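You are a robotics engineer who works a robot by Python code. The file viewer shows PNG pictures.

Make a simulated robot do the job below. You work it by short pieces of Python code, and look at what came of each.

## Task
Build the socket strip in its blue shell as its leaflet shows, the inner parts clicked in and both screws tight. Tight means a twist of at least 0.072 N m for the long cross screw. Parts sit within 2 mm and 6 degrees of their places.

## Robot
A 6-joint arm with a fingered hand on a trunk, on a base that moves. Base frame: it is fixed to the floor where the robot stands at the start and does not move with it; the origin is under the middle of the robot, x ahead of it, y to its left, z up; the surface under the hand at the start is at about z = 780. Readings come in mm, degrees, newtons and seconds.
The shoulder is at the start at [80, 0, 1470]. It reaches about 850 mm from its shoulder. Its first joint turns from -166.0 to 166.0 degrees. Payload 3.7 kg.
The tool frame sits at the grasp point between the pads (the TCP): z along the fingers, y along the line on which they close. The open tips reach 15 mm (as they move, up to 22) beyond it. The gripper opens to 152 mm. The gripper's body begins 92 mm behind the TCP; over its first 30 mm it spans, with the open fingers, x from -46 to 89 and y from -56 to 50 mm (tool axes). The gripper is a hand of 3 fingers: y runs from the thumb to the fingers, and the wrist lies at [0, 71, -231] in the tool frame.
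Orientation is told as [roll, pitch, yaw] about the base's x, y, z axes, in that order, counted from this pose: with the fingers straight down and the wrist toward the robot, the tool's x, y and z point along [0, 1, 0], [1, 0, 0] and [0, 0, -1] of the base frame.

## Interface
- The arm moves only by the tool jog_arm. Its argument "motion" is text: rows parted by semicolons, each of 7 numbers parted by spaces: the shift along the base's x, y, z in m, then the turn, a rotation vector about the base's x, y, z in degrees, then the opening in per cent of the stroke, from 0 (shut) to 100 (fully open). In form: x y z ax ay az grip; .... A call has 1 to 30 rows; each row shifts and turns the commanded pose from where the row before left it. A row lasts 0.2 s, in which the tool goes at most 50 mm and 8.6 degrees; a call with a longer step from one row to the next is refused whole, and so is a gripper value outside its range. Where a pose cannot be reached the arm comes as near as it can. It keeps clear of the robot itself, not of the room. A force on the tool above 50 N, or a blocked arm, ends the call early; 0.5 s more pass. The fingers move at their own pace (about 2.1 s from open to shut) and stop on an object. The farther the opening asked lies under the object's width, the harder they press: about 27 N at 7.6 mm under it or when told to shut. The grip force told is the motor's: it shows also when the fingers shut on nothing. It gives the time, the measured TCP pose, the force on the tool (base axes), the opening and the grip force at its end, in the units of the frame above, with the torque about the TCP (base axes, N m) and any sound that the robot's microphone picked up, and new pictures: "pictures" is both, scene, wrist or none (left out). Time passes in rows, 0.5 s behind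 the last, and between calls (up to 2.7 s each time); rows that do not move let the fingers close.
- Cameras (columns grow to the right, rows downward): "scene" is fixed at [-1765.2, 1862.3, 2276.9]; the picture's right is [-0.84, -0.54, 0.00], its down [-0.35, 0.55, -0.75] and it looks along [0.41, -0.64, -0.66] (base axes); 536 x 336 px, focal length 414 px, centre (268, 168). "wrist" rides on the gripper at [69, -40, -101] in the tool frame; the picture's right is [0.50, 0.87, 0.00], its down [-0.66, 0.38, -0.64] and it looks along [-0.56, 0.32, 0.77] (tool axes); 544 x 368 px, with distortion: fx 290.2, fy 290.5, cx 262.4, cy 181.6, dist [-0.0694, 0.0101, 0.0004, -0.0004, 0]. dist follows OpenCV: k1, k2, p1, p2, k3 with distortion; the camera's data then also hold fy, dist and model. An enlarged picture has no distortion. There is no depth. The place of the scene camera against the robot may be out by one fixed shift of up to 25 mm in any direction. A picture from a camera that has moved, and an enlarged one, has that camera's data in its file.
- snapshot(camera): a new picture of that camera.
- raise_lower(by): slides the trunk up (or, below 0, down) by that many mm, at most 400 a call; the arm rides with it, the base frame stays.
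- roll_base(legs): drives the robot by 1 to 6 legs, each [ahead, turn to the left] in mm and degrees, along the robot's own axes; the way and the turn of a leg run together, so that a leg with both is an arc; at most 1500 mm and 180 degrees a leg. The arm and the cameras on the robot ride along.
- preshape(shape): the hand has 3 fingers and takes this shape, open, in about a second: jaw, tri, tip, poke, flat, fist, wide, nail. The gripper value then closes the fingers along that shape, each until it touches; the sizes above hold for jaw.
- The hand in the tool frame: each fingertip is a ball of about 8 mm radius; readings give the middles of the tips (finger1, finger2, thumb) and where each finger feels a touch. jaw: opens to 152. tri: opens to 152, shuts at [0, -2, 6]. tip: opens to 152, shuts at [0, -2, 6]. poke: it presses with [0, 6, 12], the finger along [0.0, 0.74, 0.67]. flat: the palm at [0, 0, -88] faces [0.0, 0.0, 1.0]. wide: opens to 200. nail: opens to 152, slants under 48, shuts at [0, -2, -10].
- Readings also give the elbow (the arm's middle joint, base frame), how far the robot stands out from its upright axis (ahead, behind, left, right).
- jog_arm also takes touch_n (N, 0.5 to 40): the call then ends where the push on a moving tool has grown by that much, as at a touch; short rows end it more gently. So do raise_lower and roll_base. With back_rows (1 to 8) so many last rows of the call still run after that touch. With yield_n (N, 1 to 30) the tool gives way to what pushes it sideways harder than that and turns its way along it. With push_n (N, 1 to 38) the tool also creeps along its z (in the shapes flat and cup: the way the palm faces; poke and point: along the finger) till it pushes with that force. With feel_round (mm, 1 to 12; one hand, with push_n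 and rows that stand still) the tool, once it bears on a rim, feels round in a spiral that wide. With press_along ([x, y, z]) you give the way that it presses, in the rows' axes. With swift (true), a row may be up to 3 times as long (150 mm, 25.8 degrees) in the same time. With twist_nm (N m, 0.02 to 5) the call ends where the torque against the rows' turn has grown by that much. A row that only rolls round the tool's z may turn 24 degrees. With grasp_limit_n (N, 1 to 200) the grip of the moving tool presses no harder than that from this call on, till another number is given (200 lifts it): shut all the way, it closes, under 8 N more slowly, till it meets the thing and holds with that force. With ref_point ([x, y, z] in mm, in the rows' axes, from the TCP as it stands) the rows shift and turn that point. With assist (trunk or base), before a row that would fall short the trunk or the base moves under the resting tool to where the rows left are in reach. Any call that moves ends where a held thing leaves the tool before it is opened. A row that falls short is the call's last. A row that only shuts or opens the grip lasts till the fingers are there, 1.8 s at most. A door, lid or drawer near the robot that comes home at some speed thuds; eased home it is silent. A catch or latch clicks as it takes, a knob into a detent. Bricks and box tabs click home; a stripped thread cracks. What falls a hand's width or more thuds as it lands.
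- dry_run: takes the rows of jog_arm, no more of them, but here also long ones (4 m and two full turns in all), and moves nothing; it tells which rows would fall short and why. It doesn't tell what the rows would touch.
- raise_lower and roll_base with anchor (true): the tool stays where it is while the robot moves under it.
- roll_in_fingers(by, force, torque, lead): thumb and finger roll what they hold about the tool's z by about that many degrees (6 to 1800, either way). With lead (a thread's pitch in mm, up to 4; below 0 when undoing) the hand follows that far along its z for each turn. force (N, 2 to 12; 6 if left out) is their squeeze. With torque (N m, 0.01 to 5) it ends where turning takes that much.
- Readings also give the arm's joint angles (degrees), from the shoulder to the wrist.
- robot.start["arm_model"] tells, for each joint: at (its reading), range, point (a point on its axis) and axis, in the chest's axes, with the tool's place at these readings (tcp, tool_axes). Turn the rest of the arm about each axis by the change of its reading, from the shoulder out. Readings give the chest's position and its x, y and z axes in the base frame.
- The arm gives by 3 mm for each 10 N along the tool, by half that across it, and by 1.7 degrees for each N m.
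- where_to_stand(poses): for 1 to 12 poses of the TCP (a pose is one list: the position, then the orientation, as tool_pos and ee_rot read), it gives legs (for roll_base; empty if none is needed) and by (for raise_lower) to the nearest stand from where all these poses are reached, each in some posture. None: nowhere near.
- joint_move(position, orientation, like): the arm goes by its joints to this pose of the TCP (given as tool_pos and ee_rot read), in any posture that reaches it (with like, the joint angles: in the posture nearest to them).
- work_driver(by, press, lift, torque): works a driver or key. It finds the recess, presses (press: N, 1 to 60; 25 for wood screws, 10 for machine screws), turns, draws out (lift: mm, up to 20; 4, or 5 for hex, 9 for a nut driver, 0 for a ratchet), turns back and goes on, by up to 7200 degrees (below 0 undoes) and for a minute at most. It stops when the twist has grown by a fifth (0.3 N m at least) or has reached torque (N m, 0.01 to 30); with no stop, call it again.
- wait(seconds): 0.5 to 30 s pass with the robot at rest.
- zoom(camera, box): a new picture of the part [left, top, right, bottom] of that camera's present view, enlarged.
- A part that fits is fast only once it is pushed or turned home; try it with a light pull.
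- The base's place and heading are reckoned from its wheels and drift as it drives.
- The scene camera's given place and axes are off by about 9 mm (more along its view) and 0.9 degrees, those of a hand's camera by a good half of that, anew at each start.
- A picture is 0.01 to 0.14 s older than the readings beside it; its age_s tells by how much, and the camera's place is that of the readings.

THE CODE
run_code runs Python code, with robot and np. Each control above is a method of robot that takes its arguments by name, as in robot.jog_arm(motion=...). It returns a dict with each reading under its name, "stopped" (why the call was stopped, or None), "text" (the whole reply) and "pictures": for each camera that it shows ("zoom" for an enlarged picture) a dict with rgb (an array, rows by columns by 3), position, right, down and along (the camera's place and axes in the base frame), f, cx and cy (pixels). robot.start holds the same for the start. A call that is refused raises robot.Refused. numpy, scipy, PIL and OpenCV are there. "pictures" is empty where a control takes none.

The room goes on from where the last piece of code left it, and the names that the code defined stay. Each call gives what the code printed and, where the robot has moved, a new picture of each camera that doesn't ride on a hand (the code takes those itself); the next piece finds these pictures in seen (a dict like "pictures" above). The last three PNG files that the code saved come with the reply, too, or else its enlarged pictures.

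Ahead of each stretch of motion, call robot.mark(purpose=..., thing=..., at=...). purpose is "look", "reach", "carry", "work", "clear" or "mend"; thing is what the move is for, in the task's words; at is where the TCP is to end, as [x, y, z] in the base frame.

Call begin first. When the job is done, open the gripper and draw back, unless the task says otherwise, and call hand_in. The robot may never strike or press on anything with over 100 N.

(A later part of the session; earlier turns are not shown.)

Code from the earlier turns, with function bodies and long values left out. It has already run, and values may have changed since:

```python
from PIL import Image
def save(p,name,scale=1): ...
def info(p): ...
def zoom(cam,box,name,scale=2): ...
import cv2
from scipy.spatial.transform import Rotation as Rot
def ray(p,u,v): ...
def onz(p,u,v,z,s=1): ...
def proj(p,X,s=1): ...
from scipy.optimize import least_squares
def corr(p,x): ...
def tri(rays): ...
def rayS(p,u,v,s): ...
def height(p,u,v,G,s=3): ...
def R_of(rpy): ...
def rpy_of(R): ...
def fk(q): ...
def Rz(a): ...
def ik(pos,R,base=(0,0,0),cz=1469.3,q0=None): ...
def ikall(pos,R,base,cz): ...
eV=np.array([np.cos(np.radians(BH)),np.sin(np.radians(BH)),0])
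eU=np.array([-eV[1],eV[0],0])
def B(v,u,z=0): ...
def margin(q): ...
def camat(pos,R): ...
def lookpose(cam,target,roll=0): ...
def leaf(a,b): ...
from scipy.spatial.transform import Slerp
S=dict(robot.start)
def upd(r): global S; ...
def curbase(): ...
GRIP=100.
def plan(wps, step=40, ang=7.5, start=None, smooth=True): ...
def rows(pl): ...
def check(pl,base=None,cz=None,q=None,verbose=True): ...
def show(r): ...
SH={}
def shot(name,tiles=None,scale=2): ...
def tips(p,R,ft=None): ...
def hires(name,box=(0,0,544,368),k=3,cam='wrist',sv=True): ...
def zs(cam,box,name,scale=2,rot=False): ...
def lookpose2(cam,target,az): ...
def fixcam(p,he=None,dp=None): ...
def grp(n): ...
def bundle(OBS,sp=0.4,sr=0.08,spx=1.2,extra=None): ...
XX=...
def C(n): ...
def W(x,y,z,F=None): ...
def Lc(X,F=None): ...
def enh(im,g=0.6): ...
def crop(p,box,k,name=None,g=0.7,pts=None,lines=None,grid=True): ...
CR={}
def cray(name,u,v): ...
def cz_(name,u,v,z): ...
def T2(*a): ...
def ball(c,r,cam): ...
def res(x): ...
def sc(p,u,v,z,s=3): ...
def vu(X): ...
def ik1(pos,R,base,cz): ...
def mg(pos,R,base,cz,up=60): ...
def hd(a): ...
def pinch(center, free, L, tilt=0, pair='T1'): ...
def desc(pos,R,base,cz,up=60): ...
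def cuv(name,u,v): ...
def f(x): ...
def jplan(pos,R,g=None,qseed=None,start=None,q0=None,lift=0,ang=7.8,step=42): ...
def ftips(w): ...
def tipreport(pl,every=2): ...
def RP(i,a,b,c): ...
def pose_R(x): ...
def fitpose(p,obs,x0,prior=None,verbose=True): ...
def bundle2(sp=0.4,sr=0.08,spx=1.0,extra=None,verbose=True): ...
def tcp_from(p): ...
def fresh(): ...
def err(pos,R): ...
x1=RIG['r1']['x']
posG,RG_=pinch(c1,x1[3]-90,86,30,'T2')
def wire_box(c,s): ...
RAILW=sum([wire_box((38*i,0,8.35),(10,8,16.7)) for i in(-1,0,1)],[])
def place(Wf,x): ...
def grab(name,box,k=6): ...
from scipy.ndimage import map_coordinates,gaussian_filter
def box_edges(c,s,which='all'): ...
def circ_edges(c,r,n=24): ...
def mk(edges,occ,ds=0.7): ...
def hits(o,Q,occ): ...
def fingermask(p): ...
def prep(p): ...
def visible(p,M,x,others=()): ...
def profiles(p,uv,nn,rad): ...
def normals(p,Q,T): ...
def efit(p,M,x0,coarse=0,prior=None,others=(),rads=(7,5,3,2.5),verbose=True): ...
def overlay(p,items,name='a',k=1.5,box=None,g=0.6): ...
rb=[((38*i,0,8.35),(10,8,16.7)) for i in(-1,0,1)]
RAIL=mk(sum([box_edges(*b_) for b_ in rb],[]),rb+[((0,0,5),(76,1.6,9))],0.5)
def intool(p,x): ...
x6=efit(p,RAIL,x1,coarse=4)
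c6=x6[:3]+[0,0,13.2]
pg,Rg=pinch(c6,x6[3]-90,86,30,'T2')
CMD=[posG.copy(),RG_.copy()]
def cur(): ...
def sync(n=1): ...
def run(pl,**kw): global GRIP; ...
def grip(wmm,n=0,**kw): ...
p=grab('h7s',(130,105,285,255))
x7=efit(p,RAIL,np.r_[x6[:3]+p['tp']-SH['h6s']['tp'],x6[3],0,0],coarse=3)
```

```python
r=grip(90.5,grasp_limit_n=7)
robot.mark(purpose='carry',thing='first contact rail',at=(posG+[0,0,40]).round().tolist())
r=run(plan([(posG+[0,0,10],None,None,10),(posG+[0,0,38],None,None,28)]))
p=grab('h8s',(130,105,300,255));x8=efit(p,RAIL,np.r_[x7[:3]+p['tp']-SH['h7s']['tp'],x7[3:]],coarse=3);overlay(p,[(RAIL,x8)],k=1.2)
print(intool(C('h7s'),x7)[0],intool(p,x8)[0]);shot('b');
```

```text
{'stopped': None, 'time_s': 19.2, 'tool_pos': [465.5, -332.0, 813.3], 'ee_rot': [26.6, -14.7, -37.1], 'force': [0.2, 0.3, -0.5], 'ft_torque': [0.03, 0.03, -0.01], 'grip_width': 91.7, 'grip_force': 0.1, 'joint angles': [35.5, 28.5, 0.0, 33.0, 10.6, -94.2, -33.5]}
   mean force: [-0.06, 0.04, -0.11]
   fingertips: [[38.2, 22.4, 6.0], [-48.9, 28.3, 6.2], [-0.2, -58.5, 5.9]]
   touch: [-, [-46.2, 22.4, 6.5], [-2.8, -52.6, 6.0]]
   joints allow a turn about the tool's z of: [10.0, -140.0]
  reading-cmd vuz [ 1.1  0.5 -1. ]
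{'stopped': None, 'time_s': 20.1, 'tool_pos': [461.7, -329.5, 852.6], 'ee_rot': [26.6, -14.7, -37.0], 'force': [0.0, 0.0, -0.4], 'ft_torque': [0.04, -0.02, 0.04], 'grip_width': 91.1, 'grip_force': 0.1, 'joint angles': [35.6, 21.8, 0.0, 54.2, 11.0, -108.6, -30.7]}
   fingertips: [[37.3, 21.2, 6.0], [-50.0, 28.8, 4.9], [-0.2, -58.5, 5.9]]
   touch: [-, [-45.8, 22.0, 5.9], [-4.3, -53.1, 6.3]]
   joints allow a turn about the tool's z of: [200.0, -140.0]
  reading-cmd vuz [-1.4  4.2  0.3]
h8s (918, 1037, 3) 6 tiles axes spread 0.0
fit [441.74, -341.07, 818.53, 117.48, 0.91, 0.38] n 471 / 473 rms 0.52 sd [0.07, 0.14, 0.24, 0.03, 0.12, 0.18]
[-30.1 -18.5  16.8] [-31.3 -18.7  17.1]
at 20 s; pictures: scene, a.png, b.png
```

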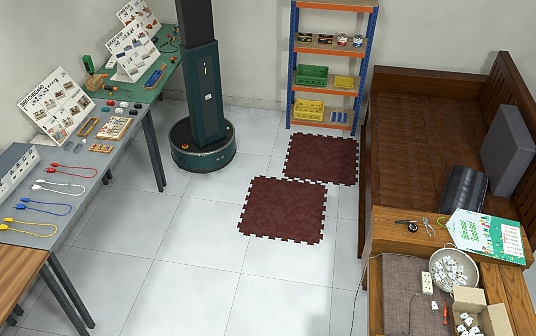

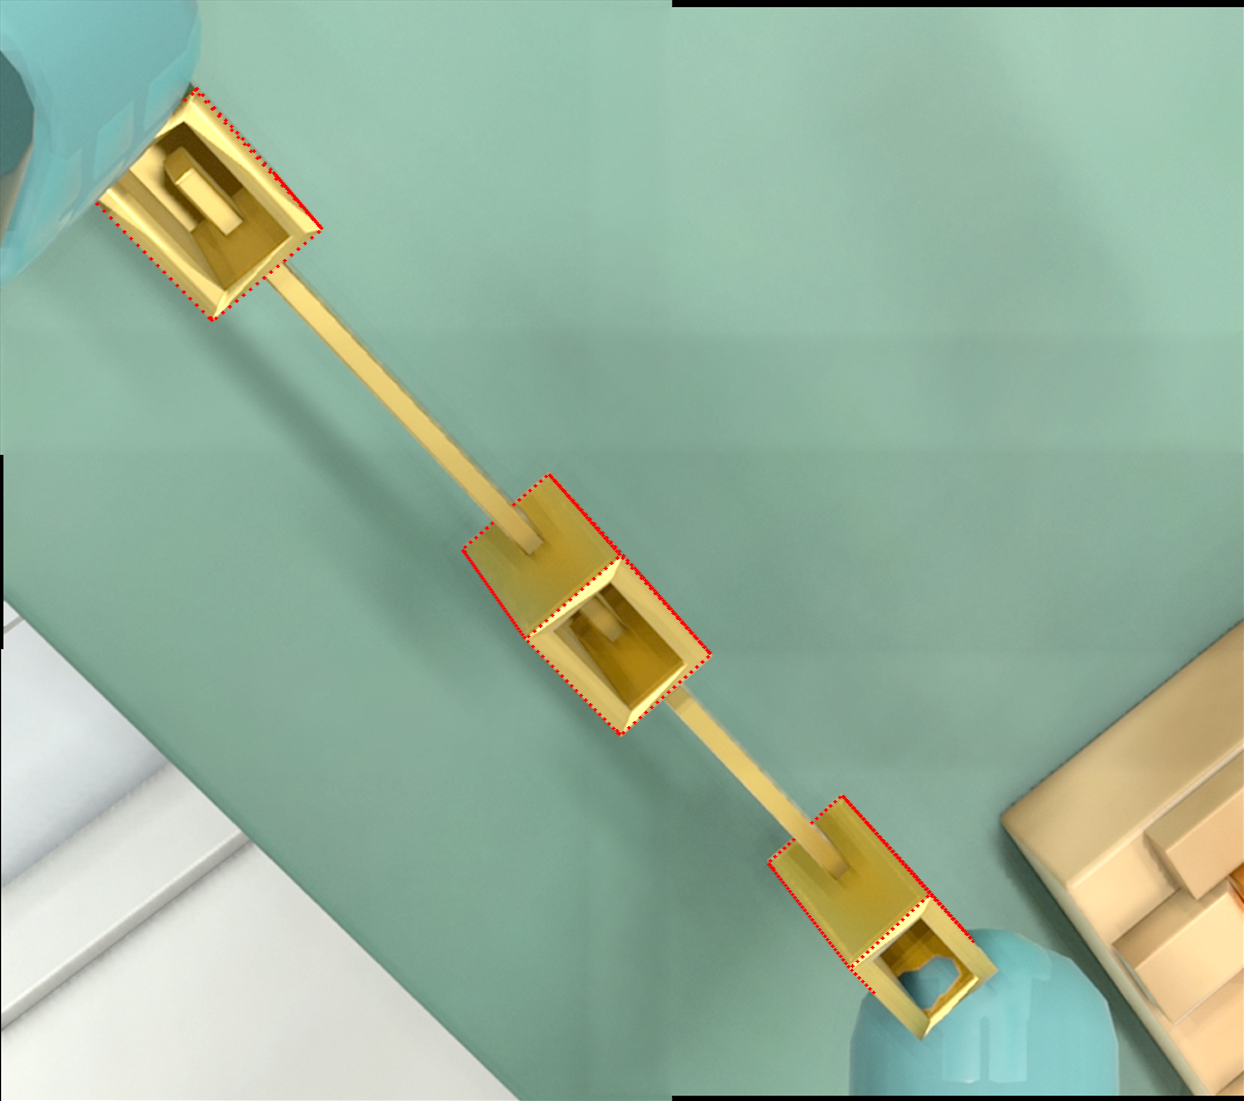

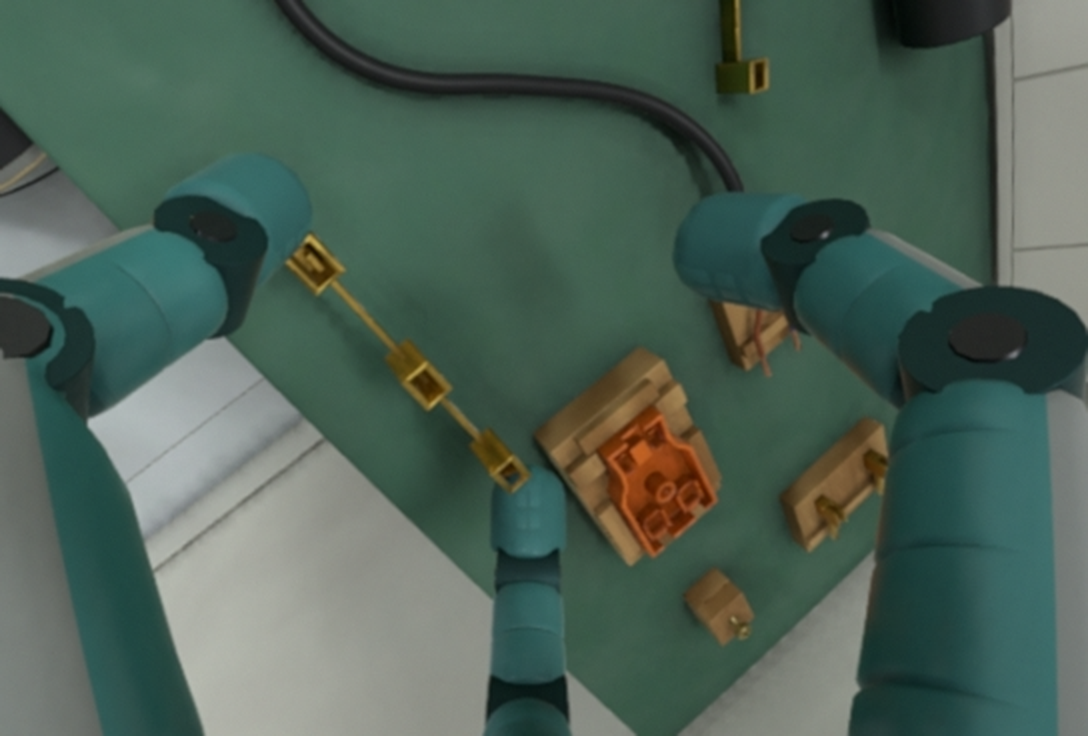

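```python
r=grip(0,grasp_limit_n=7)
p=grab('h9s',(130,105,300,255));x9=efit(p,RAIL,np.r_[x8[:3]+p['tp']-SH['h8s']['tp'],x8[3:]],coarse=3);overlay(p,[(RAIL,x9)],k=1.2)
print(intool(C('h8s'),x8)[0],intool(p,x9)[0]);shot('b');
```

```text
{'stopped': None, 'time_s': 21.1, 'tool_pos': [464.0, -329.5, 851.9], 'ee_rot': [26.7, -14.8, -37.0], 'force': [0.1, -0.4, 0.0], 'ft_torque': [-0.03, -0.01, 0.0], 'grip_width': 87.6, 'grip_force': 0.1, 'joint angles': [35.6, 21.9, 0.0, 54.1, 11.2, -108.5, -30.7]}
   mean force: [-0.06, 0.09, 0.25]
   fingertips: [[31.4, 18.5, 6.0], [-50.2, 29.5, 6.1], [-0.1, -58.1, 5.7]]
   touch: [-, [-46.4, 23.5, 5.7], [-4.0, -52.2, 6.9]]
   joints allow a turn about the tool's z of: [200.0, -140.0]
  reading-cmd vuz [ 0.7  3.3 -0.4]
h9s (918, 1037, 3) 6 tiles axes spread 0.0
fit [441.75, -341.23, 818.85, 117.14, 0.84, -0.05] n 477 / 479 rms 0.46 sd [0.06, 0.13, 0.23, 0.03, 0.12, 0.17]
[-31.3 -18.7  17.1] [-31.4 -18.4  16.9]
at 21 s; pictures: scene, a.png, b.png
```

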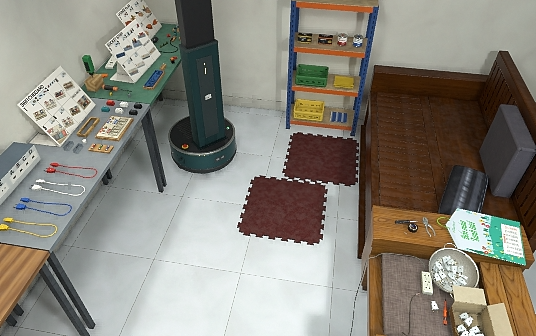

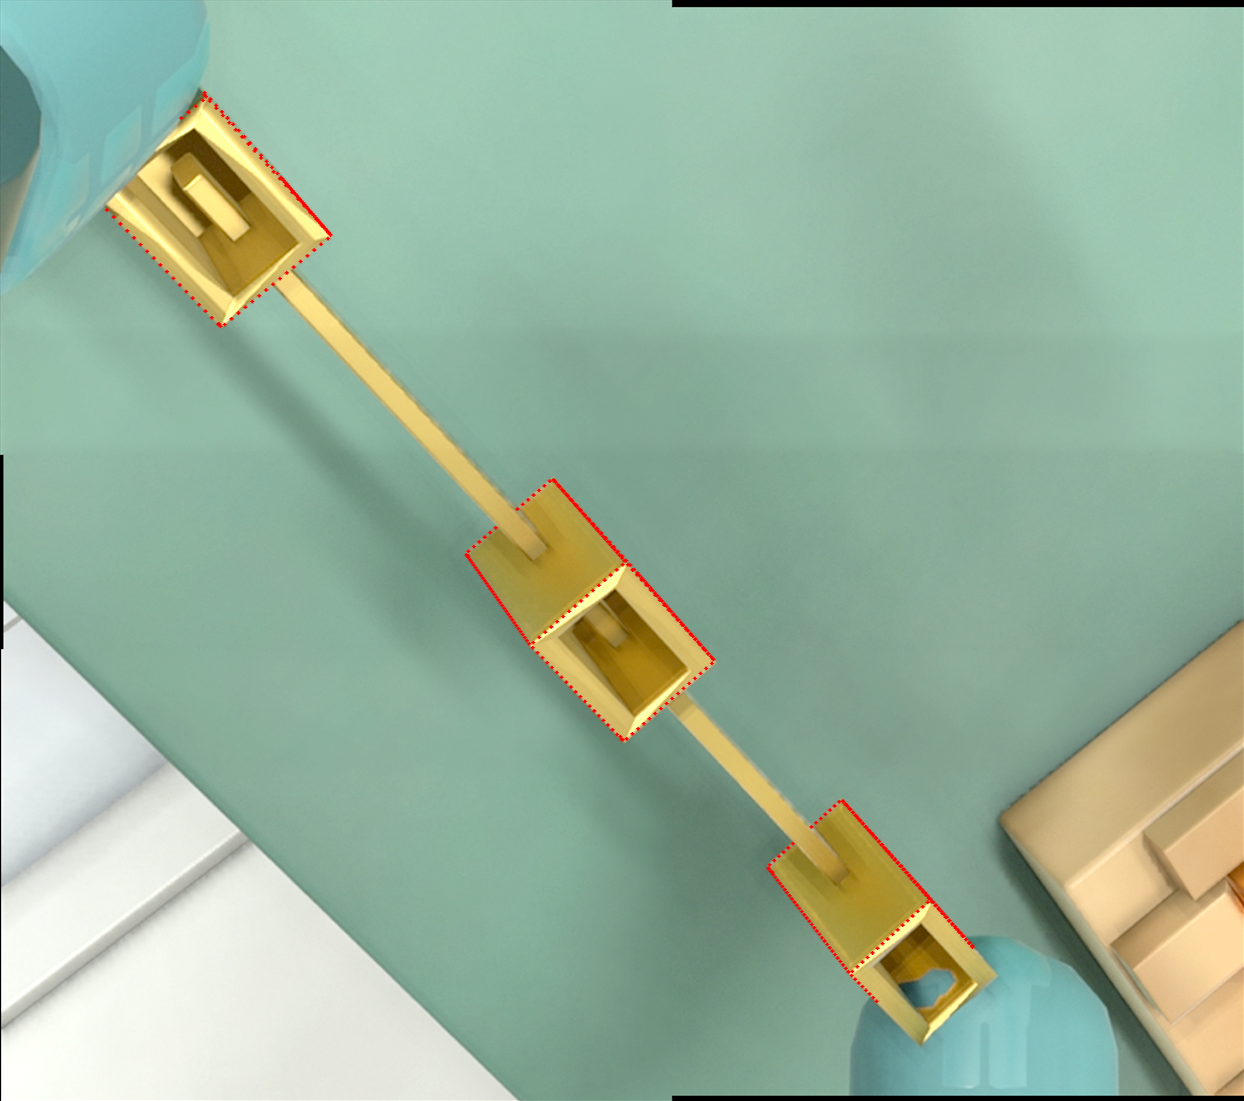

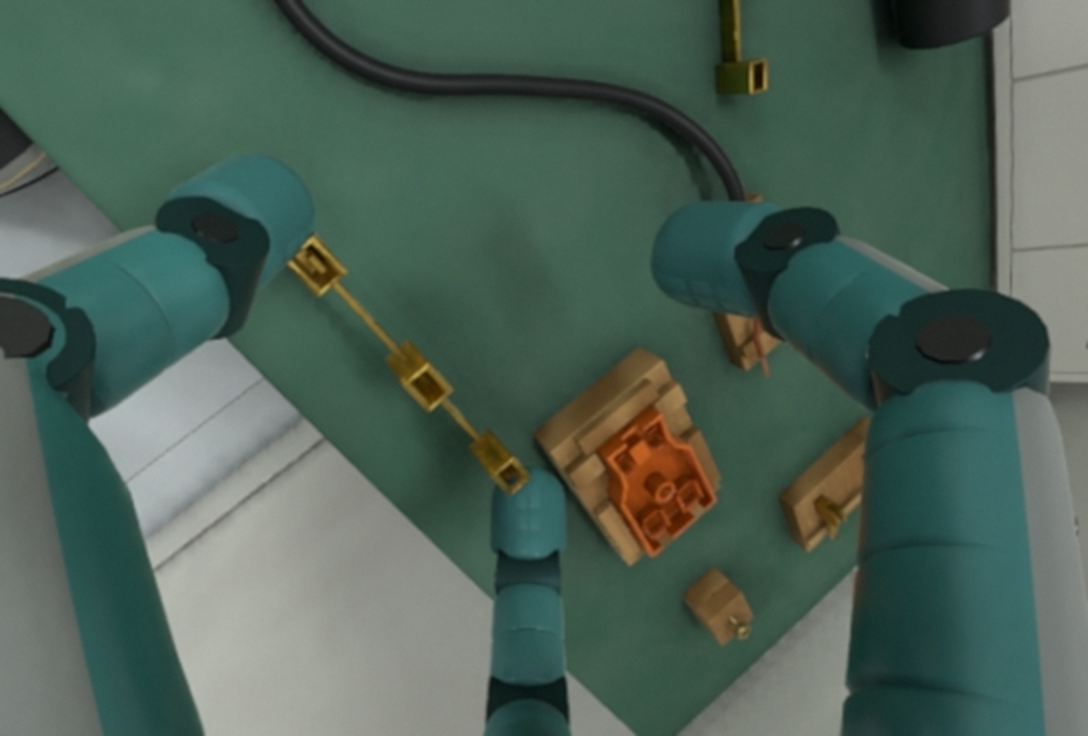

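```python
r=upd(robot.wait(seconds=0.5));show(r)
```

```text
{'stopped': None, 'time_s': 21.6, 'tool_pos': [464.0, -329.5, 851.9], 'ee_rot': [26.7, -14.8, -37.0], 'force': [0.7, -0.4, 0.6], 'ft_torque': [-0.02, 0.0, 0.03], 'grip_width': 84.4, 'grip_force': 0.1, 'joint angles': [35.6, 21.9, 0.0, 54.2, 11.2, -108.5, -30.7]}
   mean force: [-0.1, -0.13, 0.42]
   fingertips: [[26.2, 15.3, 5.8], [-50.2, 29.5, 6.1], [-0.1, -58.1, 5.7]]
   touch: [-, [-46.0, 23.0, 6.2], [-3.6, -51.7, 6.5]]
at 22 s; pictures: scene
```

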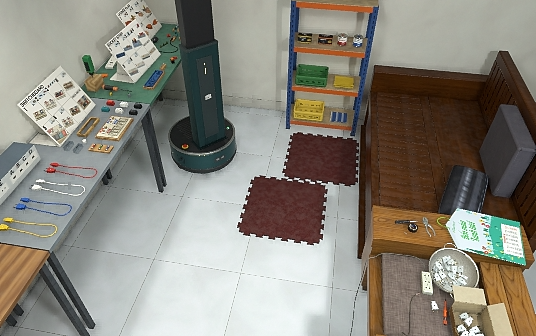

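```python
def rect_edges(c,sx,sy):
    x,y,z=c;Q=np.array([[x-sx/2,y-sy/2,z],[x+sx/2,y-sy/2,z],[x+sx/2,y+sy/2,z],[x-sx/2,y+sy/2,z],[x-sx/2,y-sy/2,z]]);return list(zip(Q[:-1],Q[1:]))
def shell_model(SWX=41,LAX=70.5,RIMZ=14):
    E=[];O=[]
    for Xp in(-70,-32,6):
        b_=((Xp,0,8.5),(12,5.6,17));E+=box_edges(*b_,'nobot');O+=[b_,((Xp,0,19.5),(4.8,4.8,5)),((Xp,0,23.5),(3,3,3))];E+=rect_edges((Xp,0,25),2,2)
        E+=[((Xp+s*6,-2.8,0),(Xp+s*6,2.8,0)) for s in(1,-1)]
        for s in(1,-1):
            O+=[((Xp,s*14.9,2.5),(10,1.8,5)),((Xp,s*15.4,3.25),(10,.8,6.5)),((Xp,s*4.1,2.5),(10,1.8,5))]
            E+=[((Xp-5,s*15.8,6.5),(Xp+5,s*15.8,6.5))]+[((Xp+t*5,s*14,0),(Xp+t*5,s*15.8,0)) for t in(1,-1)]+[((Xp+t*5,s*15.8,0),(Xp+t*5,s*15.8,6.5)) for t in(1,-1)]
    for Xe,t in((-77.3,1),(13.3,-1)):
        for s in(1,-1):
            O+=[((Xe+t*.9,s*9.5,2.5),(1.8,8,5)),((Xe+t*.4,s*9.5,3.25),(.8,8,6.5))];E+=[((Xe,s*5.5,z),(Xe,s*13.5,z)) for z in(0,6.5)]
    for Xc,sx,sy in((SWX,26,34.6),(LAX,20,24.6)):
        E+=box_edges((Xc,0,4),(sx,sy,8))
        O+=[((Xc+s*(sx/2-.5),0,4),(1,sy,8)) for s in(1,-1)]+[((Xc,s*(sy/2-.5),4),(sx,1,8)) for s in(1,-1)]
    for s in(1,-1):
        E+=circ_edges((s*92,0,12.8),5);O+=[((s*92,0,6.4),(7,7,12.8))]
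        O+=[((s*101,0,RIMZ/2-1.5),(2,56,RIMZ+3)),((0,s*27,RIMZ/2-1.5),(204,2,RIMZ+3))]
        for t in(1,-1): E+=circ_edges((s*107,t*32.9,3),2.6,16)
    return mk(E,O,0.6)
SHELL=shell_model()
b1,b2=XX['boss1'],XX['boss2'];xs0=np.r_[(b1+b2)[:2]/2,b1[2]-12.8,np.degrees(np.arctan2(*(b2-b1)[1::-1]))]
for n,o in(('h3s','a'),('h2s','b')):
    SH[n].pop('G',None);p=C(n);x=efit(p,SHELL,np.r_[xs0,0,0],coarse=2);overlay(p,[(SHELL,x)],o,k=1.3 if o=='b' else 1.0)
```

```text
fit [262.28, 173.27, 794.21, 112.59, 0.09, 0.01] n 1367 / 1422 rms 0.86 sd [0.02, 0.04, 0.09, 0.01, 0.11, 0.05]
fit [262.37, 173.45, 793.96, 112.61, -0.18, -0.08] n 1335 / 1373 rms 0.87 sd [0.03, 0.15, 0.16, 0.02, 0.12, 0.06]
at 22 s; pictures: a.png, b.png
```

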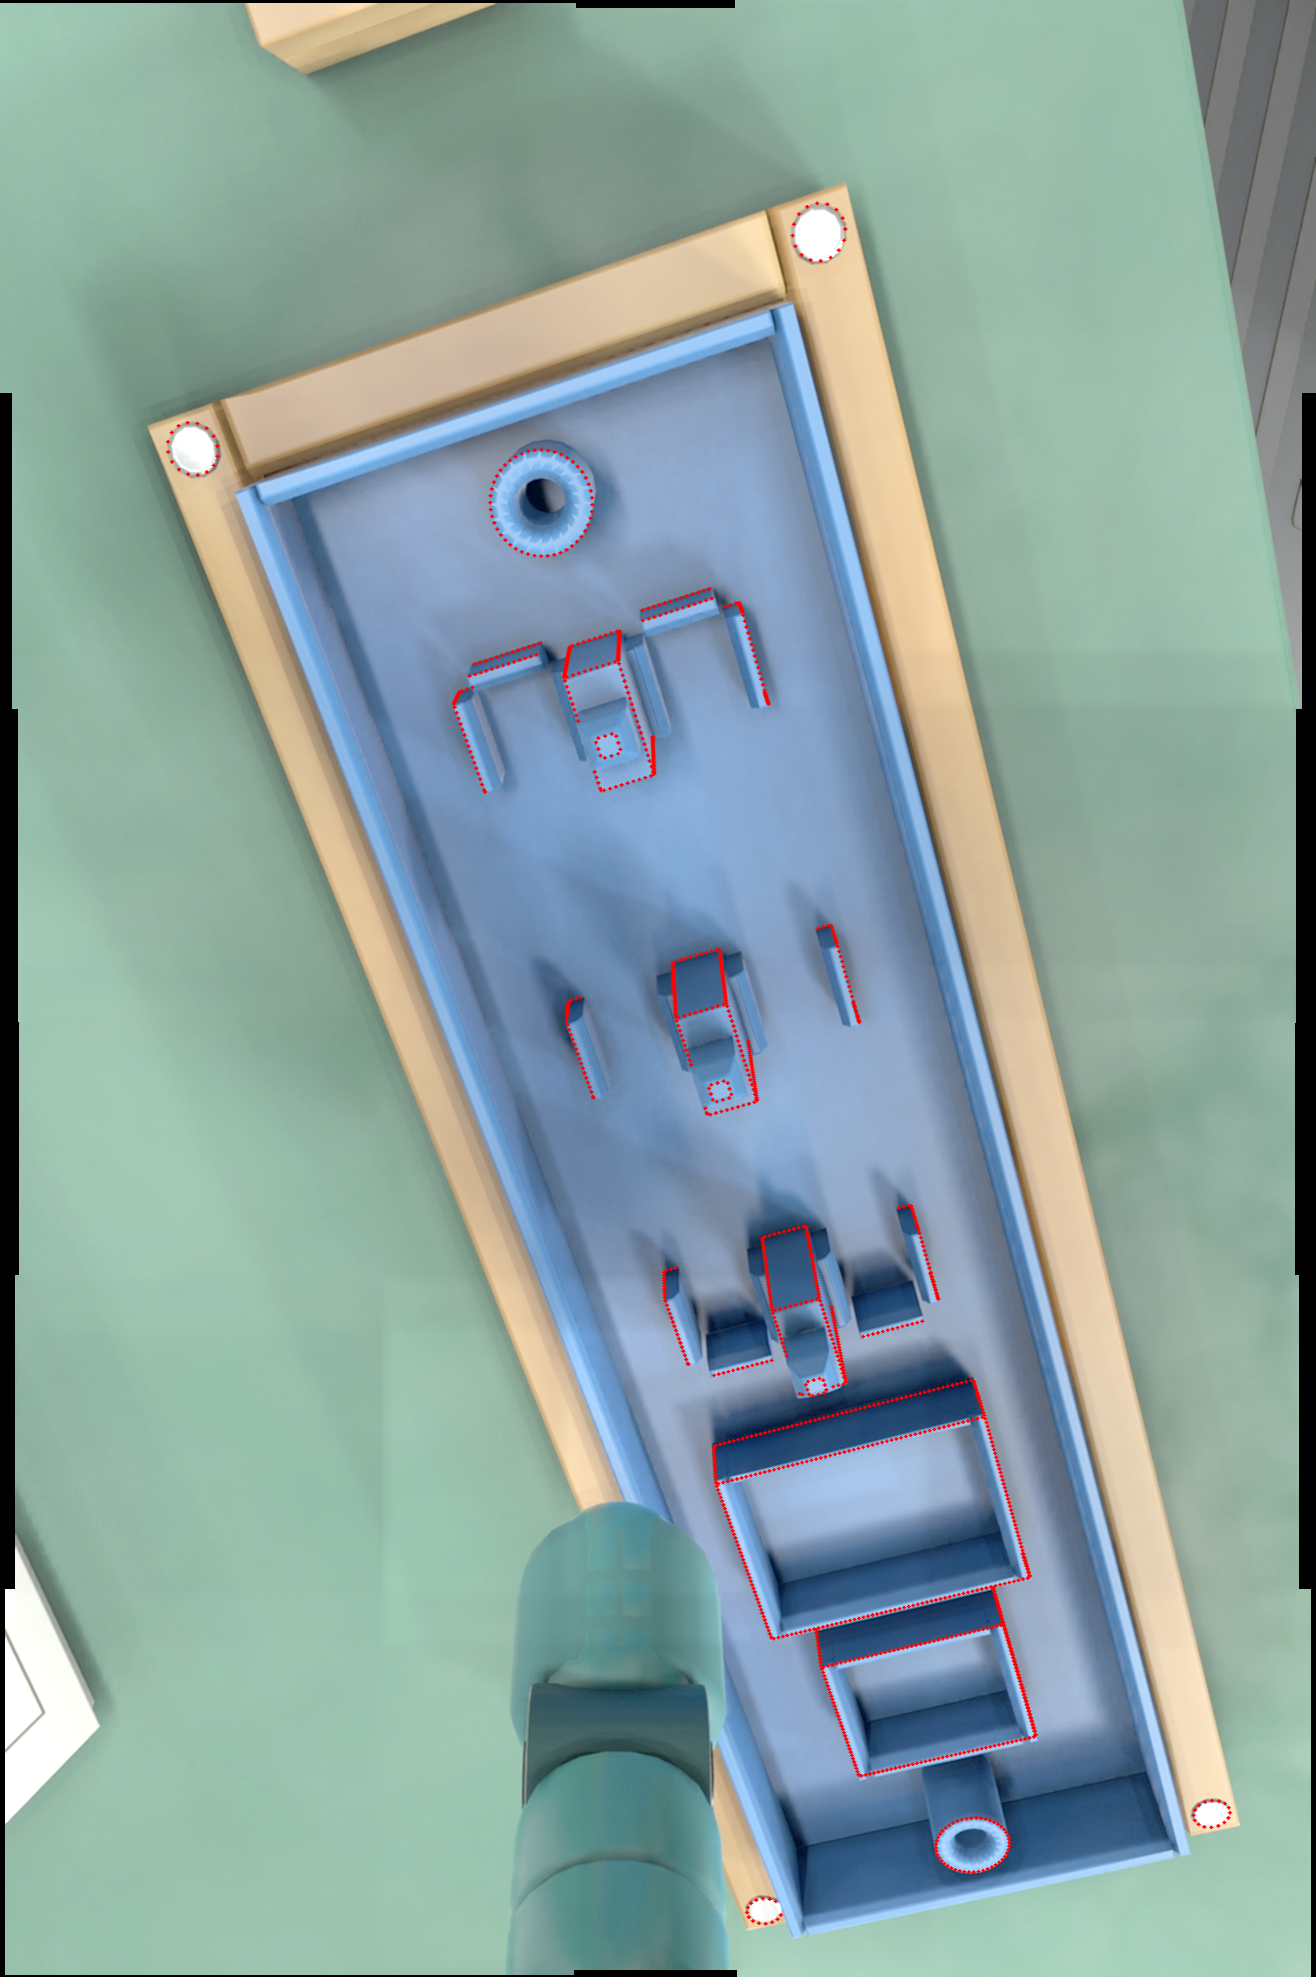

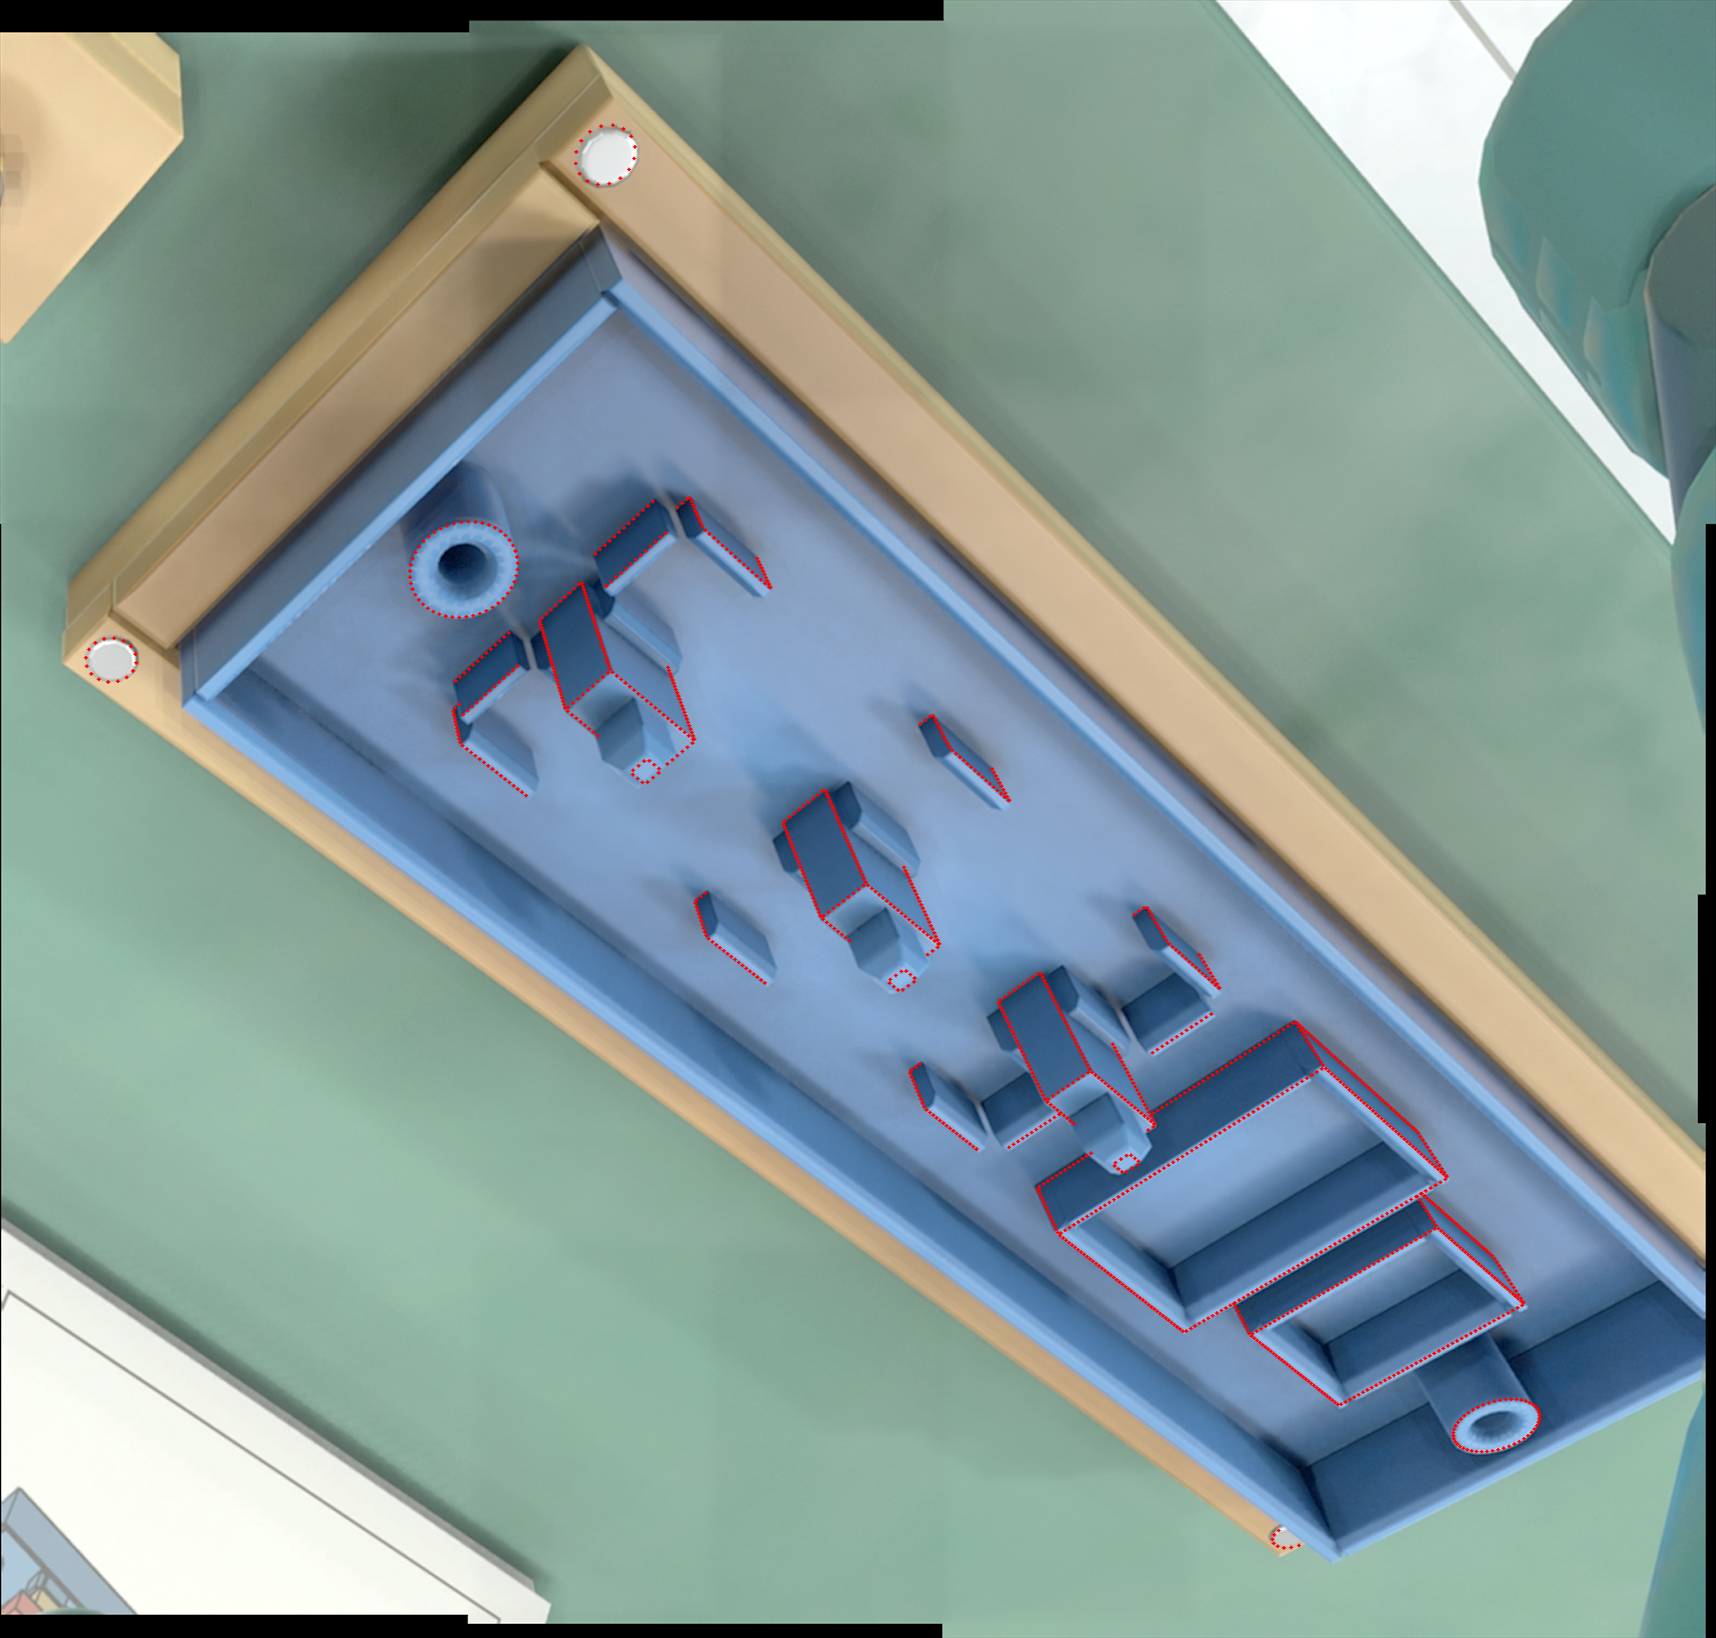

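```python
XS=np.array([262.6,182,794.1,113.2])   # shell in the present wheel frame (rough)
def tool_for(part_in_tool,xs_,loc,yaw=0):
    t,Rp=part_in_tool;Rs=pose_R(xs_);Rw=Rs@Rz(yaw);pw=xs_[:3]+Rs@np.array(loc,float)
    Rt=Rw@Rp.T;return pw-Rt@t,Rt
held=intool(C('h9s'),x9)
posH,RH=tool_for(held,XS,(-32,-9.5,31));print(posH,rpy_of(RH))
def spline(pts,Rs,g=None,step=42,ang=7.8,ease=True):
    from scipy.interpolate import CubicSpline
    p0,R0_=cur();pts=np.array([p0]+list(pts));Rs=Rot.from_matrix(np.array([R0_]+list(Rs)))
    d=np.r_[0,np.cumsum([max(np.linalg.norm(pts[i+1]-pts[i])/step,np.degrees((Rs[i+1]*Rs[i].inv()).magnitude())/ang,1e-3) for i in range(len(pts)-1)])]
    from scipy.interpolate import PchipInterpolator
    cs=PchipInterpolator(d,pts);sl=Slerp(d,Rs);ts=np.linspace(0,d[-1],601);PP=cs(ts);RR=sl(ts)
    c=np.r_[0,np.cumsum(np.maximum(np.linalg.norm(np.diff(PP,axis=0),axis=1)/step,np.degrees((RR[1:]*RR[:-1].inv()).magnitude())/ang))]
    n=int(np.ceil(c[-1]+(1 if ease else 0)));wts=np.ones(n)
    if ease and n>2: wts[0]=wts[-1]=.5
    cc=np.r_[0,np.cumsum(wts)];cc*=c[-1]/cc[-1];tt=np.interp(cc,c,ts);g=GRIP if g is None else g
    return [(cs(t),sl(min(t,d[-1])).as_matrix(),GRIP+(g-GRIP)*k/n) for k,t in enumerate(tt)]
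p0,R0c=cur()
pl=spline([B(355,-400,872),B(385,-230,880),B(378,-60,876),posH],[Rot.from_rotvec(eU*np.radians(-0)).as_matrix()@Rz(6)@R0c,Rz(0)@R0c,RH,RH],step=38)
check(pl)
print(robot.dry_run(motion='; '.join(rows(pl)))['text'])
```

```text
[304.7 164.9 858.4] [ 27.4 -15.1 -41. ]
[ 465. -333.  852.] [ 27. -14. -37.] [  36.   22.   54.   11. -109.  -31.]  wr [224, -552, 1070] el [173, -312, 1168]
[ 469. -316.  857.] [ 27. -14. -36.] [  34.   20.   59.   12. -111.  -29.]  wr [236, -539, 1074] el [175, -297, 1161]
[ 477. -281.  865.] [ 27. -14. -34.] [  29.   15.   68.   13. -115.  -26.]  wr [258, -512, 1082] el [178, -270, 1150]
[ 480. -245.  871.] [ 27. -14. -31.] [  25.   11.   74.   15. -115.  -24.] ERR 7.9 wr [276, -481, 1082] el [177, -243, 1141]
[ 479. -208.  874.] [ 27. -14. -32.] [  21.    5.   82.   18. -115.  -18.] ERR 10.5 wr [287, -442, 1084] el [169, -211, 1133]
[ 473. -172.  877.] [ 27. -14. -33.] [  16.   -0.   89.   21. -115.  -11.] ERR 8.9 wr [294, -405, 1088] el [157, -182, 1129]
[ 464. -137.  878.] [ 27. -14. -34.] [  11.   -5.   95.   24. -115.   -4.] ERR 4.0 wr [299, -370, 1093] el [144, -159, 1127]
[ 454. -101.  880.] [ 27. -14. -36.] [   6.   -9.  100.   27. -114.    3.]  wr [303, -335, 1097] el [128, -140, 1127]
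[443. -66. 880.] [ 27. -14. -37.] [  -1.  -13.  104.   30. -109.   11.]  wr [305, -297, 1097] el [107, -125, 1130]
[432. -32. 880.] [ 27. -15. -38.] [ -10.  -17.  106.   32. -104.   19.]  wr [306, -259, 1097] el [85, -118, 1133]
[418.   2. 879.] [ 27. -15. -39.] [-20. -20. 109.  34. -97.  27.]  wr [304, -221, 1096] el [63, -121, 1137]
[402.  35. 878.] [ 27. -15. -40.] [-32. -22. 110.  34. -88.  37.]  wr [300, -183, 1095] el [45, -135, 1141]
[385.  68. 877.] [ 27. -15. -40.] [-45. -23. 110.  34. -80.  48.]  wr [295, -145, 1093] el [36, -158, 1143]
[365.  99. 875.] [ 27. -15. -41.] [-59. -24. 110.  32. -71.  60.]  wr [287, -109, 1091] el [39, -183, 1143]
[343. 127. 870.] [ 27. -15. -41.] [-72. -23. 108.  28. -64.  72.]  wr [277, -74, 1086] el [53, -202, 1142]
[318. 153. 862.] [ 27. -15. -41.] [-84. -21. 105.  23. -58.  84.]  wr [264, -40, 1078] el [73, -213, 1139]
[305. 165. 858.] [ 27. -15. -41.] [-90. -20. 104.  20. -55.  90.]  wr [256, -24, 1074] el [84, -214, 1137]
rows 16 worst 10.5 margin 0.0 q end [-90. -20. 104.  20. -55.  90.]
would fall short: row 3, 4, 5, 12, 13, 14, 15, 16 (row 3: joint 5 at its end (1 is at the shoulder); short by 22.0 mm and 1.0 degrees; another posture of the arm reaches the last pose; with assist the robot looks for a place from which the rows are in reach)
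fingertips at the last pose, as now bent (base frame): [[331.0, 177.0, 868.0], [304.0, 112.0, 838.0], [265.0, 204.0, 837.0]]
at 22 s; pictures: scene
```

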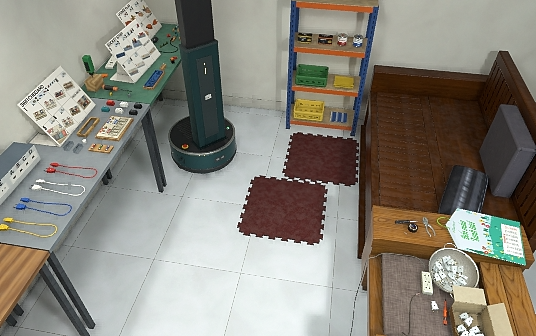

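```python
def dry(pl):
    rs=rows(pl)
    if len(rs)>30:
        n=int(np.ceil(len(rs)/30));pl=pl[::n]+([pl[-1]] if (len(pl)-1)%n else []);rs=rows(pl)
    t=robot.dry_run(motion='; '.join(rs))['text'];print(t.split('\n')[0]);return t
def tilt(R,axis,deg): return Rot.from_rotvec(np.array(axis)*np.radians(deg)).as_matrix()@R
for t1,t2 in((10,10),(14,18)):
    pl=spline([B(345,-410,866),B(385,-240,876),B(385,-60,872),posH],[tilt(R0c,eV,t1),tilt(tilt(R0c,eV,t1/2),eU,t2/2),tilt(RH,eU,t2),RH],step=38)
    check(pl);dry(pl)
```

```text
[ 465. -333.  852.] [ 27. -14. -37.] [  36.   22.   54.   11. -109.  -31.]  wr [224, -552, 1070] el [173, -312, 1168]
[ 468. -315.  856.] [ 28. -13. -37.] [  34.   21.   56.   12. -111.  -29.]  wr [234, -544, 1070] el [176, -304, 1164]
[ 473. -280.  862.] [ 30.  -9. -38.] [  31.   19.   58.   16. -115.  -25.] ERR 3.2 wr [251, -530, 1068] el [181, -292, 1159]
[ 475. -243.  866.] [ 31.  -6. -38.] [  28.   17.   58.   20. -115.  -22.] ERR 15.2 wr [267, -511, 1055] el [185, -281, 1155]
[ 472. -207.  870.] [ 30.  -6. -38.] [  23.    9.   72.   23. -115.  -15.] ERR 21.3 wr [279, -462, 1060] el [175, -232, 1138]
[ 467. -171.  872.] [ 29.  -7. -37.] [  18.    2.   82.   25. -115.   -7.] ERR 21.1 wr [291, -417, 1069] el [163, -194, 1130]
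[ 461. -135.  874.] [ 27.  -7. -37.] [  12.   -3.   90.   27. -115.    0.] ERR 16.6 wr [302, -378, 1078] el [150, -168, 1127]
[453. -99. 876.] [ 26.  -7. -37.] [   5.   -6.   95.   29. -115.    8.] ERR 9.1 wr [314, -344, 1087] el [138, -151, 1127]
[444. -63. 876.] [ 24.  -8. -37.] [  -2.   -9.   99.   31. -114.   16.]  wr [326, -312, 1094] el [127, -142, 1127]
[434. -28. 876.] [ 23.  -8. -37.] [ -11.  -12.  102.   33. -109.   25.]  wr [333, -270, 1096] el [109, -134, 1129]
[422.   6. 875.] [ 22.  -9. -38.] [ -21.  -14.  105.   35. -103.   34.]  wr [336, -229, 1098] el [92, -135, 1131]
[407.  40. 874.] [ 20.  -9. -38.] [-32. -16. 106.  35. -97.  44.]  wr [338, -187, 1099] el [80, -143, 1132]
[390.  72. 873.] [ 19. -10. -39.] [-44. -17. 107.  34. -91.  55.]  wr [337, -146, 1100] el [76, -155, 1133]
[370. 103. 871.] [ 20. -11. -39.] [-56. -17. 107.  33. -83.  64.]  wr [326, -106, 1098] el [73, -169, 1134]
[346. 130. 867.] [ 23. -13. -40.] [-69. -19. 107.  30. -71.  72.]  wr [301, -72, 1090] el [68, -188, 1136]
[319. 154. 861.] [ 26. -14. -41.] [-83. -20. 105.  25. -60.  83.]  wr [272, -40, 1080] el [76, -207, 1137]
[305. 165. 858.] [ 27. -15. -41.] [-90. -20. 104.  20. -55.  90.]  wr [256, -24, 1074] el [84, -214, 1137]
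rows 16 worst 21.3 margin 0.0 q end [-90. -20. 104.  20. -55.  90.]
would fall short: row 3, 4, 5, 6, 7, 8, 9, 10, 15, 16 (row 3: joint 5 at its end (1 is at the shoulder); short by 37.0 mm and 4.0 degrees; another posture of the arm reaches the last pose; with assist the robot looks for a place from which the rows are in reach)
[ 465. -333.  852.] [ 27. -14. -37.] [  36.   22.   54.   11. -109.  -31.]  wr [224, -552, 1070] el [173, -312, 1168]
[ 468. -315.  856.] [ 28. -12. -37.] [  34.   22.   54.   13. -111.  -29.]  wr [234, -548, 1069] el [177, -309, 1167]
[ 473. -280.  862.] [ 31.  -7. -38.] [  32.   22.   53.   16. -115.  -26.] ERR 3.5 wr [252, -540, 1063] el [184, -306, 1166]
[ 475. -243.  866.] [ 33.  -2. -38.] [  29.   23.   47.   20. -115.  -24.] ERR 14.6 wr [269, -532, 1047] el [194, -311, 1170]
[ 472. -207.  870.] [ 31.  -3. -38.] [  24.   13.   63.   23. -115.  -16.] ERR 26.4 wr [284, -480, 1048] el [185, -256, 1146]
[ 467. -171.  872.] [ 29.  -3. -37.] [  18.    4.   78.   26. -115.   -6.] ERR 28.6 wr [296, -425, 1061] el [169, -205, 1132]
[ 461. -135.  874.] [ 26.  -3. -37.] [  11.   -1.   87.   28. -115.    2.] ERR 25.0 wr [309, -382, 1073] el [155, -174, 1128]
[453. -99. 876.] [ 24.  -4. -37.] [   4.   -5.   93.   30. -115.   11.] ERR 18.0 wr [323, -344, 1083] el [143, -156, 1127]
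[444. -63. 876.] [ 22.  -4. -37.] [  -4.   -7.   97.   32. -115.   20.] ERR 8.1 wr [339, -311, 1092] el [134, -148, 1127]
[434. -28. 876.] [ 19.  -5. -37.] [ -12.   -9.  100.   34. -114.   29.]  wr [352, -275, 1098] el [125, -144, 1127]
[422.   6. 875.] [ 17.  -5. -37.] [ -22.  -11.  102.   35. -109.   39.]  wr [359, -233, 1101] el [112, -143, 1128]
[407.  40. 874.] [ 15.  -6. -38.] [ -33.  -12.  104.   35. -104.   50.]  wr [364, -190, 1103] el [105, -147, 1129]
[390.  72. 873.] [ 13.  -6. -38.] [-44. -12. 104.  35. -99.  60.]  wr [367, -146, 1104] el [105, -154, 1129]
[370. 103. 871.] [ 14.  -8. -38.] [-54. -13. 105.  34. -91.  68.]  wr [354, -106, 1103] el [97, -162, 1130]
[346. 130. 867.] [ 19. -11. -39.] [-67. -17. 106.  32. -77.  73.]  wr [316, -72, 1094] el [79, -180, 1134]
[319. 154. 861.] [ 25. -14. -40.] [-82. -19. 105.  26. -62.  83.]  wr [277, -40, 1082] el [77, -204, 1137]
[305. 165. 858.] [ 27. -15. -41.] [-90. -20. 104.  20. -55.  90.]  wr [256, -24, 1074] el [84, -214, 1137]
rows 16 worst 28.6 margin 0.0 q end [-90. -20. 104.  20. -55.  90.]
would fall short: row 3, 4, 5, 6, 7, 8, 9, 10, 11, 12, 13 (row 3: joint 5 at its end (1 is at the shoulder); short by 38.0 mm and 5.0 degrees; another posture of the arm reaches the last pose; with assist the robot looks for a place from which the rows are in reach)
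at 22 s; pictures: scene
```

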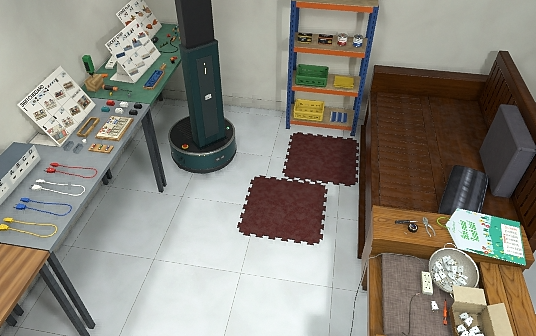

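```python
for t1,t2 in((-7,12),(-7,18)):
    pl=spline([B(345,-410,866),B(385,-240,874),B(385,-60,872),posH],[tilt(R0c,eV,t1),tilt(R0c,eV,t1),tilt(RH,eU,t2),RH],step=38)
    check(pl,verbose=t2==12);dry(pl)
for dz,tl in((0,0),(-25,0),(0,5),(0,10)):
    pl2=pl[:-2]+[(posH+[0,0,dz],tilt(RH,eU,tl),0)];print(dz,tl,end=' ');dry(pl2)
```

```text
[ 465. -333.  852.] [ 27. -14. -37.] [  36.   22.   54.   11. -109.  -31.]  wr [224, -552, 1070] el [173, -312, 1168]
[ 468. -315.  856.] [ 26. -16. -37.] [  34.   18.   62.   12. -111.  -28.]  wr [233, -531, 1075] el [173, -287, 1156]
[ 473. -280.  862.] [ 24. -18. -36.] [  29.   10.   75.   14. -112.  -23.]  wr [252, -489, 1084] el [170, -244, 1141]
[ 475. -243.  866.] [ 23. -20. -36.] [  24.    4.   85.   15. -112.  -17.]  wr [267, -446, 1090] el [163, -207, 1132]
[ 472. -207.  869.] [ 23. -20. -36.] [  19.   -1.   91.   17. -112.  -12.]  wr [279, -411, 1093] el [154, -181, 1128]
[ 467. -171.  871.] [ 23. -20. -36.] [  14.   -5.   96.   19. -111.   -6.]  wr [288, -376, 1095] el [142, -158, 1127]
[ 461. -135.  873.] [ 23. -20. -36.] [   8.   -9.  100.   21. -109.   -0.]  wr [295, -340, 1097] el [127, -138, 1128]
[453. -99. 874.] [ 23. -20. -36.] [   1.  -13.  104.   23. -106.    7.]  wr [301, -304, 1098] el [109, -125, 1130]
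[444. -63. 874.] [ 22. -20. -36.] [  -8.  -15.  106.   25. -103.   16.]  wr [310, -269, 1099] el [93, -121, 1132]
[434. -28. 874.] [ 21. -17. -36.] [ -18.  -16.  107.   27. -101.   26.]  wr [321, -236, 1100] el [83, -127, 1133]
[421.   6. 874.] [ 20. -15. -37.] [-27. -17. 107.  29. -98.  37.]  wr [331, -204, 1101] el [77, -136, 1133]
[407.  40. 873.] [ 19. -13. -38.] [-37. -16. 107.  31. -95.  47.]  wr [338, -172, 1102] el [77, -147, 1133]
[390.  72. 872.] [ 17. -11. -38.] [-46. -16. 107.  33. -91.  57.]  wr [342, -140, 1102] el [80, -157, 1132]
[370. 103. 871.] [ 18. -10. -39.] [-56. -16. 107.  33. -85.  65.]  wr [333, -106, 1099] el [78, -167, 1133]
[346. 130. 867.] [ 22. -12. -40.] [-68. -19. 107.  31. -73.  73.]  wr [304, -72, 1091] el [71, -186, 1136]
[319. 154. 861.] [ 26. -14. -41.] [-82. -20. 105.  25. -60.  83.]  wr [273, -40, 1080] el [76, -206, 1137]
[305. 165. 858.] [ 27. -15. -41.] [-90. -20. 104.  20. -55.  90.]  wr [256, -24, 1074] el [84, -214, 1137]
rows 16 worst 0.0 margin 2.7 q end [-90. -20. 104.  20. -55.  90.]
every row is in reach
rows 16 worst 0.0 margin 2.7 q end [-90. -20. 104.  20. -55.  90.]
every row is in reach
0 0 every row is in reach
-25 0 every row is in reach
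0 5 every row is in reach
0 10 every row is in reach
at 22 s; pictures: scene
```

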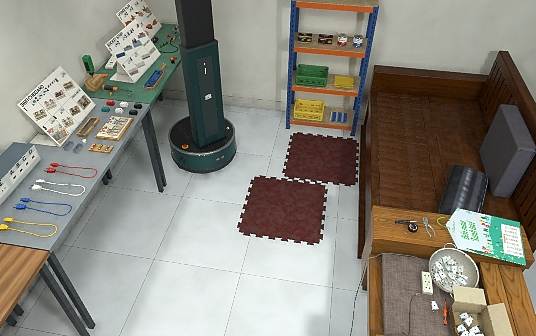

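```python
pl=spline([B(345,-410,866),B(385,-240,874),B(385,-60,872),posH],[tilt(R0c,eV,-7),tilt(R0c,eV,-7),tilt(RH,eU,12),RH],step=36)
robot.mark(purpose='carry',thing='first contact rail',at=(posH-[0,0,31]).round().tolist())
r=run(pl)
p=grab('h10s',(90,20,345,300))
def from_tool(p,held):
    Rt=R_of(p['rpy']);e=Rot.from_matrix(Rt@held[1]).as_euler('xyz',degrees=True);return np.r_[p['tp']+Rt@held[0],e[2],e[0],e[1]]
xr=from_tool(p,held)
overlay(p,[(RAIL,xr),(SHELL,XS)],k=1)
```

```text
{'stopped': None, 'time_s': 26.2, 'tool_pos': [304.5, 164.8, 858.0], 'ee_rot': [27.2, -15.1, -41.0], 'force': [1.1, 0.5, -0.8], 'ft_torque': [0.0, 0.0, 0.05], 'grip_width': 70.6, 'grip_force': 7.4, 'joint angles': [-89.1, -19.6, 0.0, 103.5, 21.0, -55.6, 89.5]}
   fingertips: [[-1.9, -1.3, 0.8], [-49.1, 29.0, 5.5], [-0.2, -54.4, 5.7]]
   touch: [-, [-46.9, 24.5, 6.2], [-2.8, -49.8, 6.3]]
   joints allow a turn about the tool's z of: [30.0, -300.0]
  reading-cmd vuz [-0.2  0.  -0.4]
h10s (1748, 1603, 3) 15 tiles axes spread 0.0
at 26 s; pictures: scene, a.png
```

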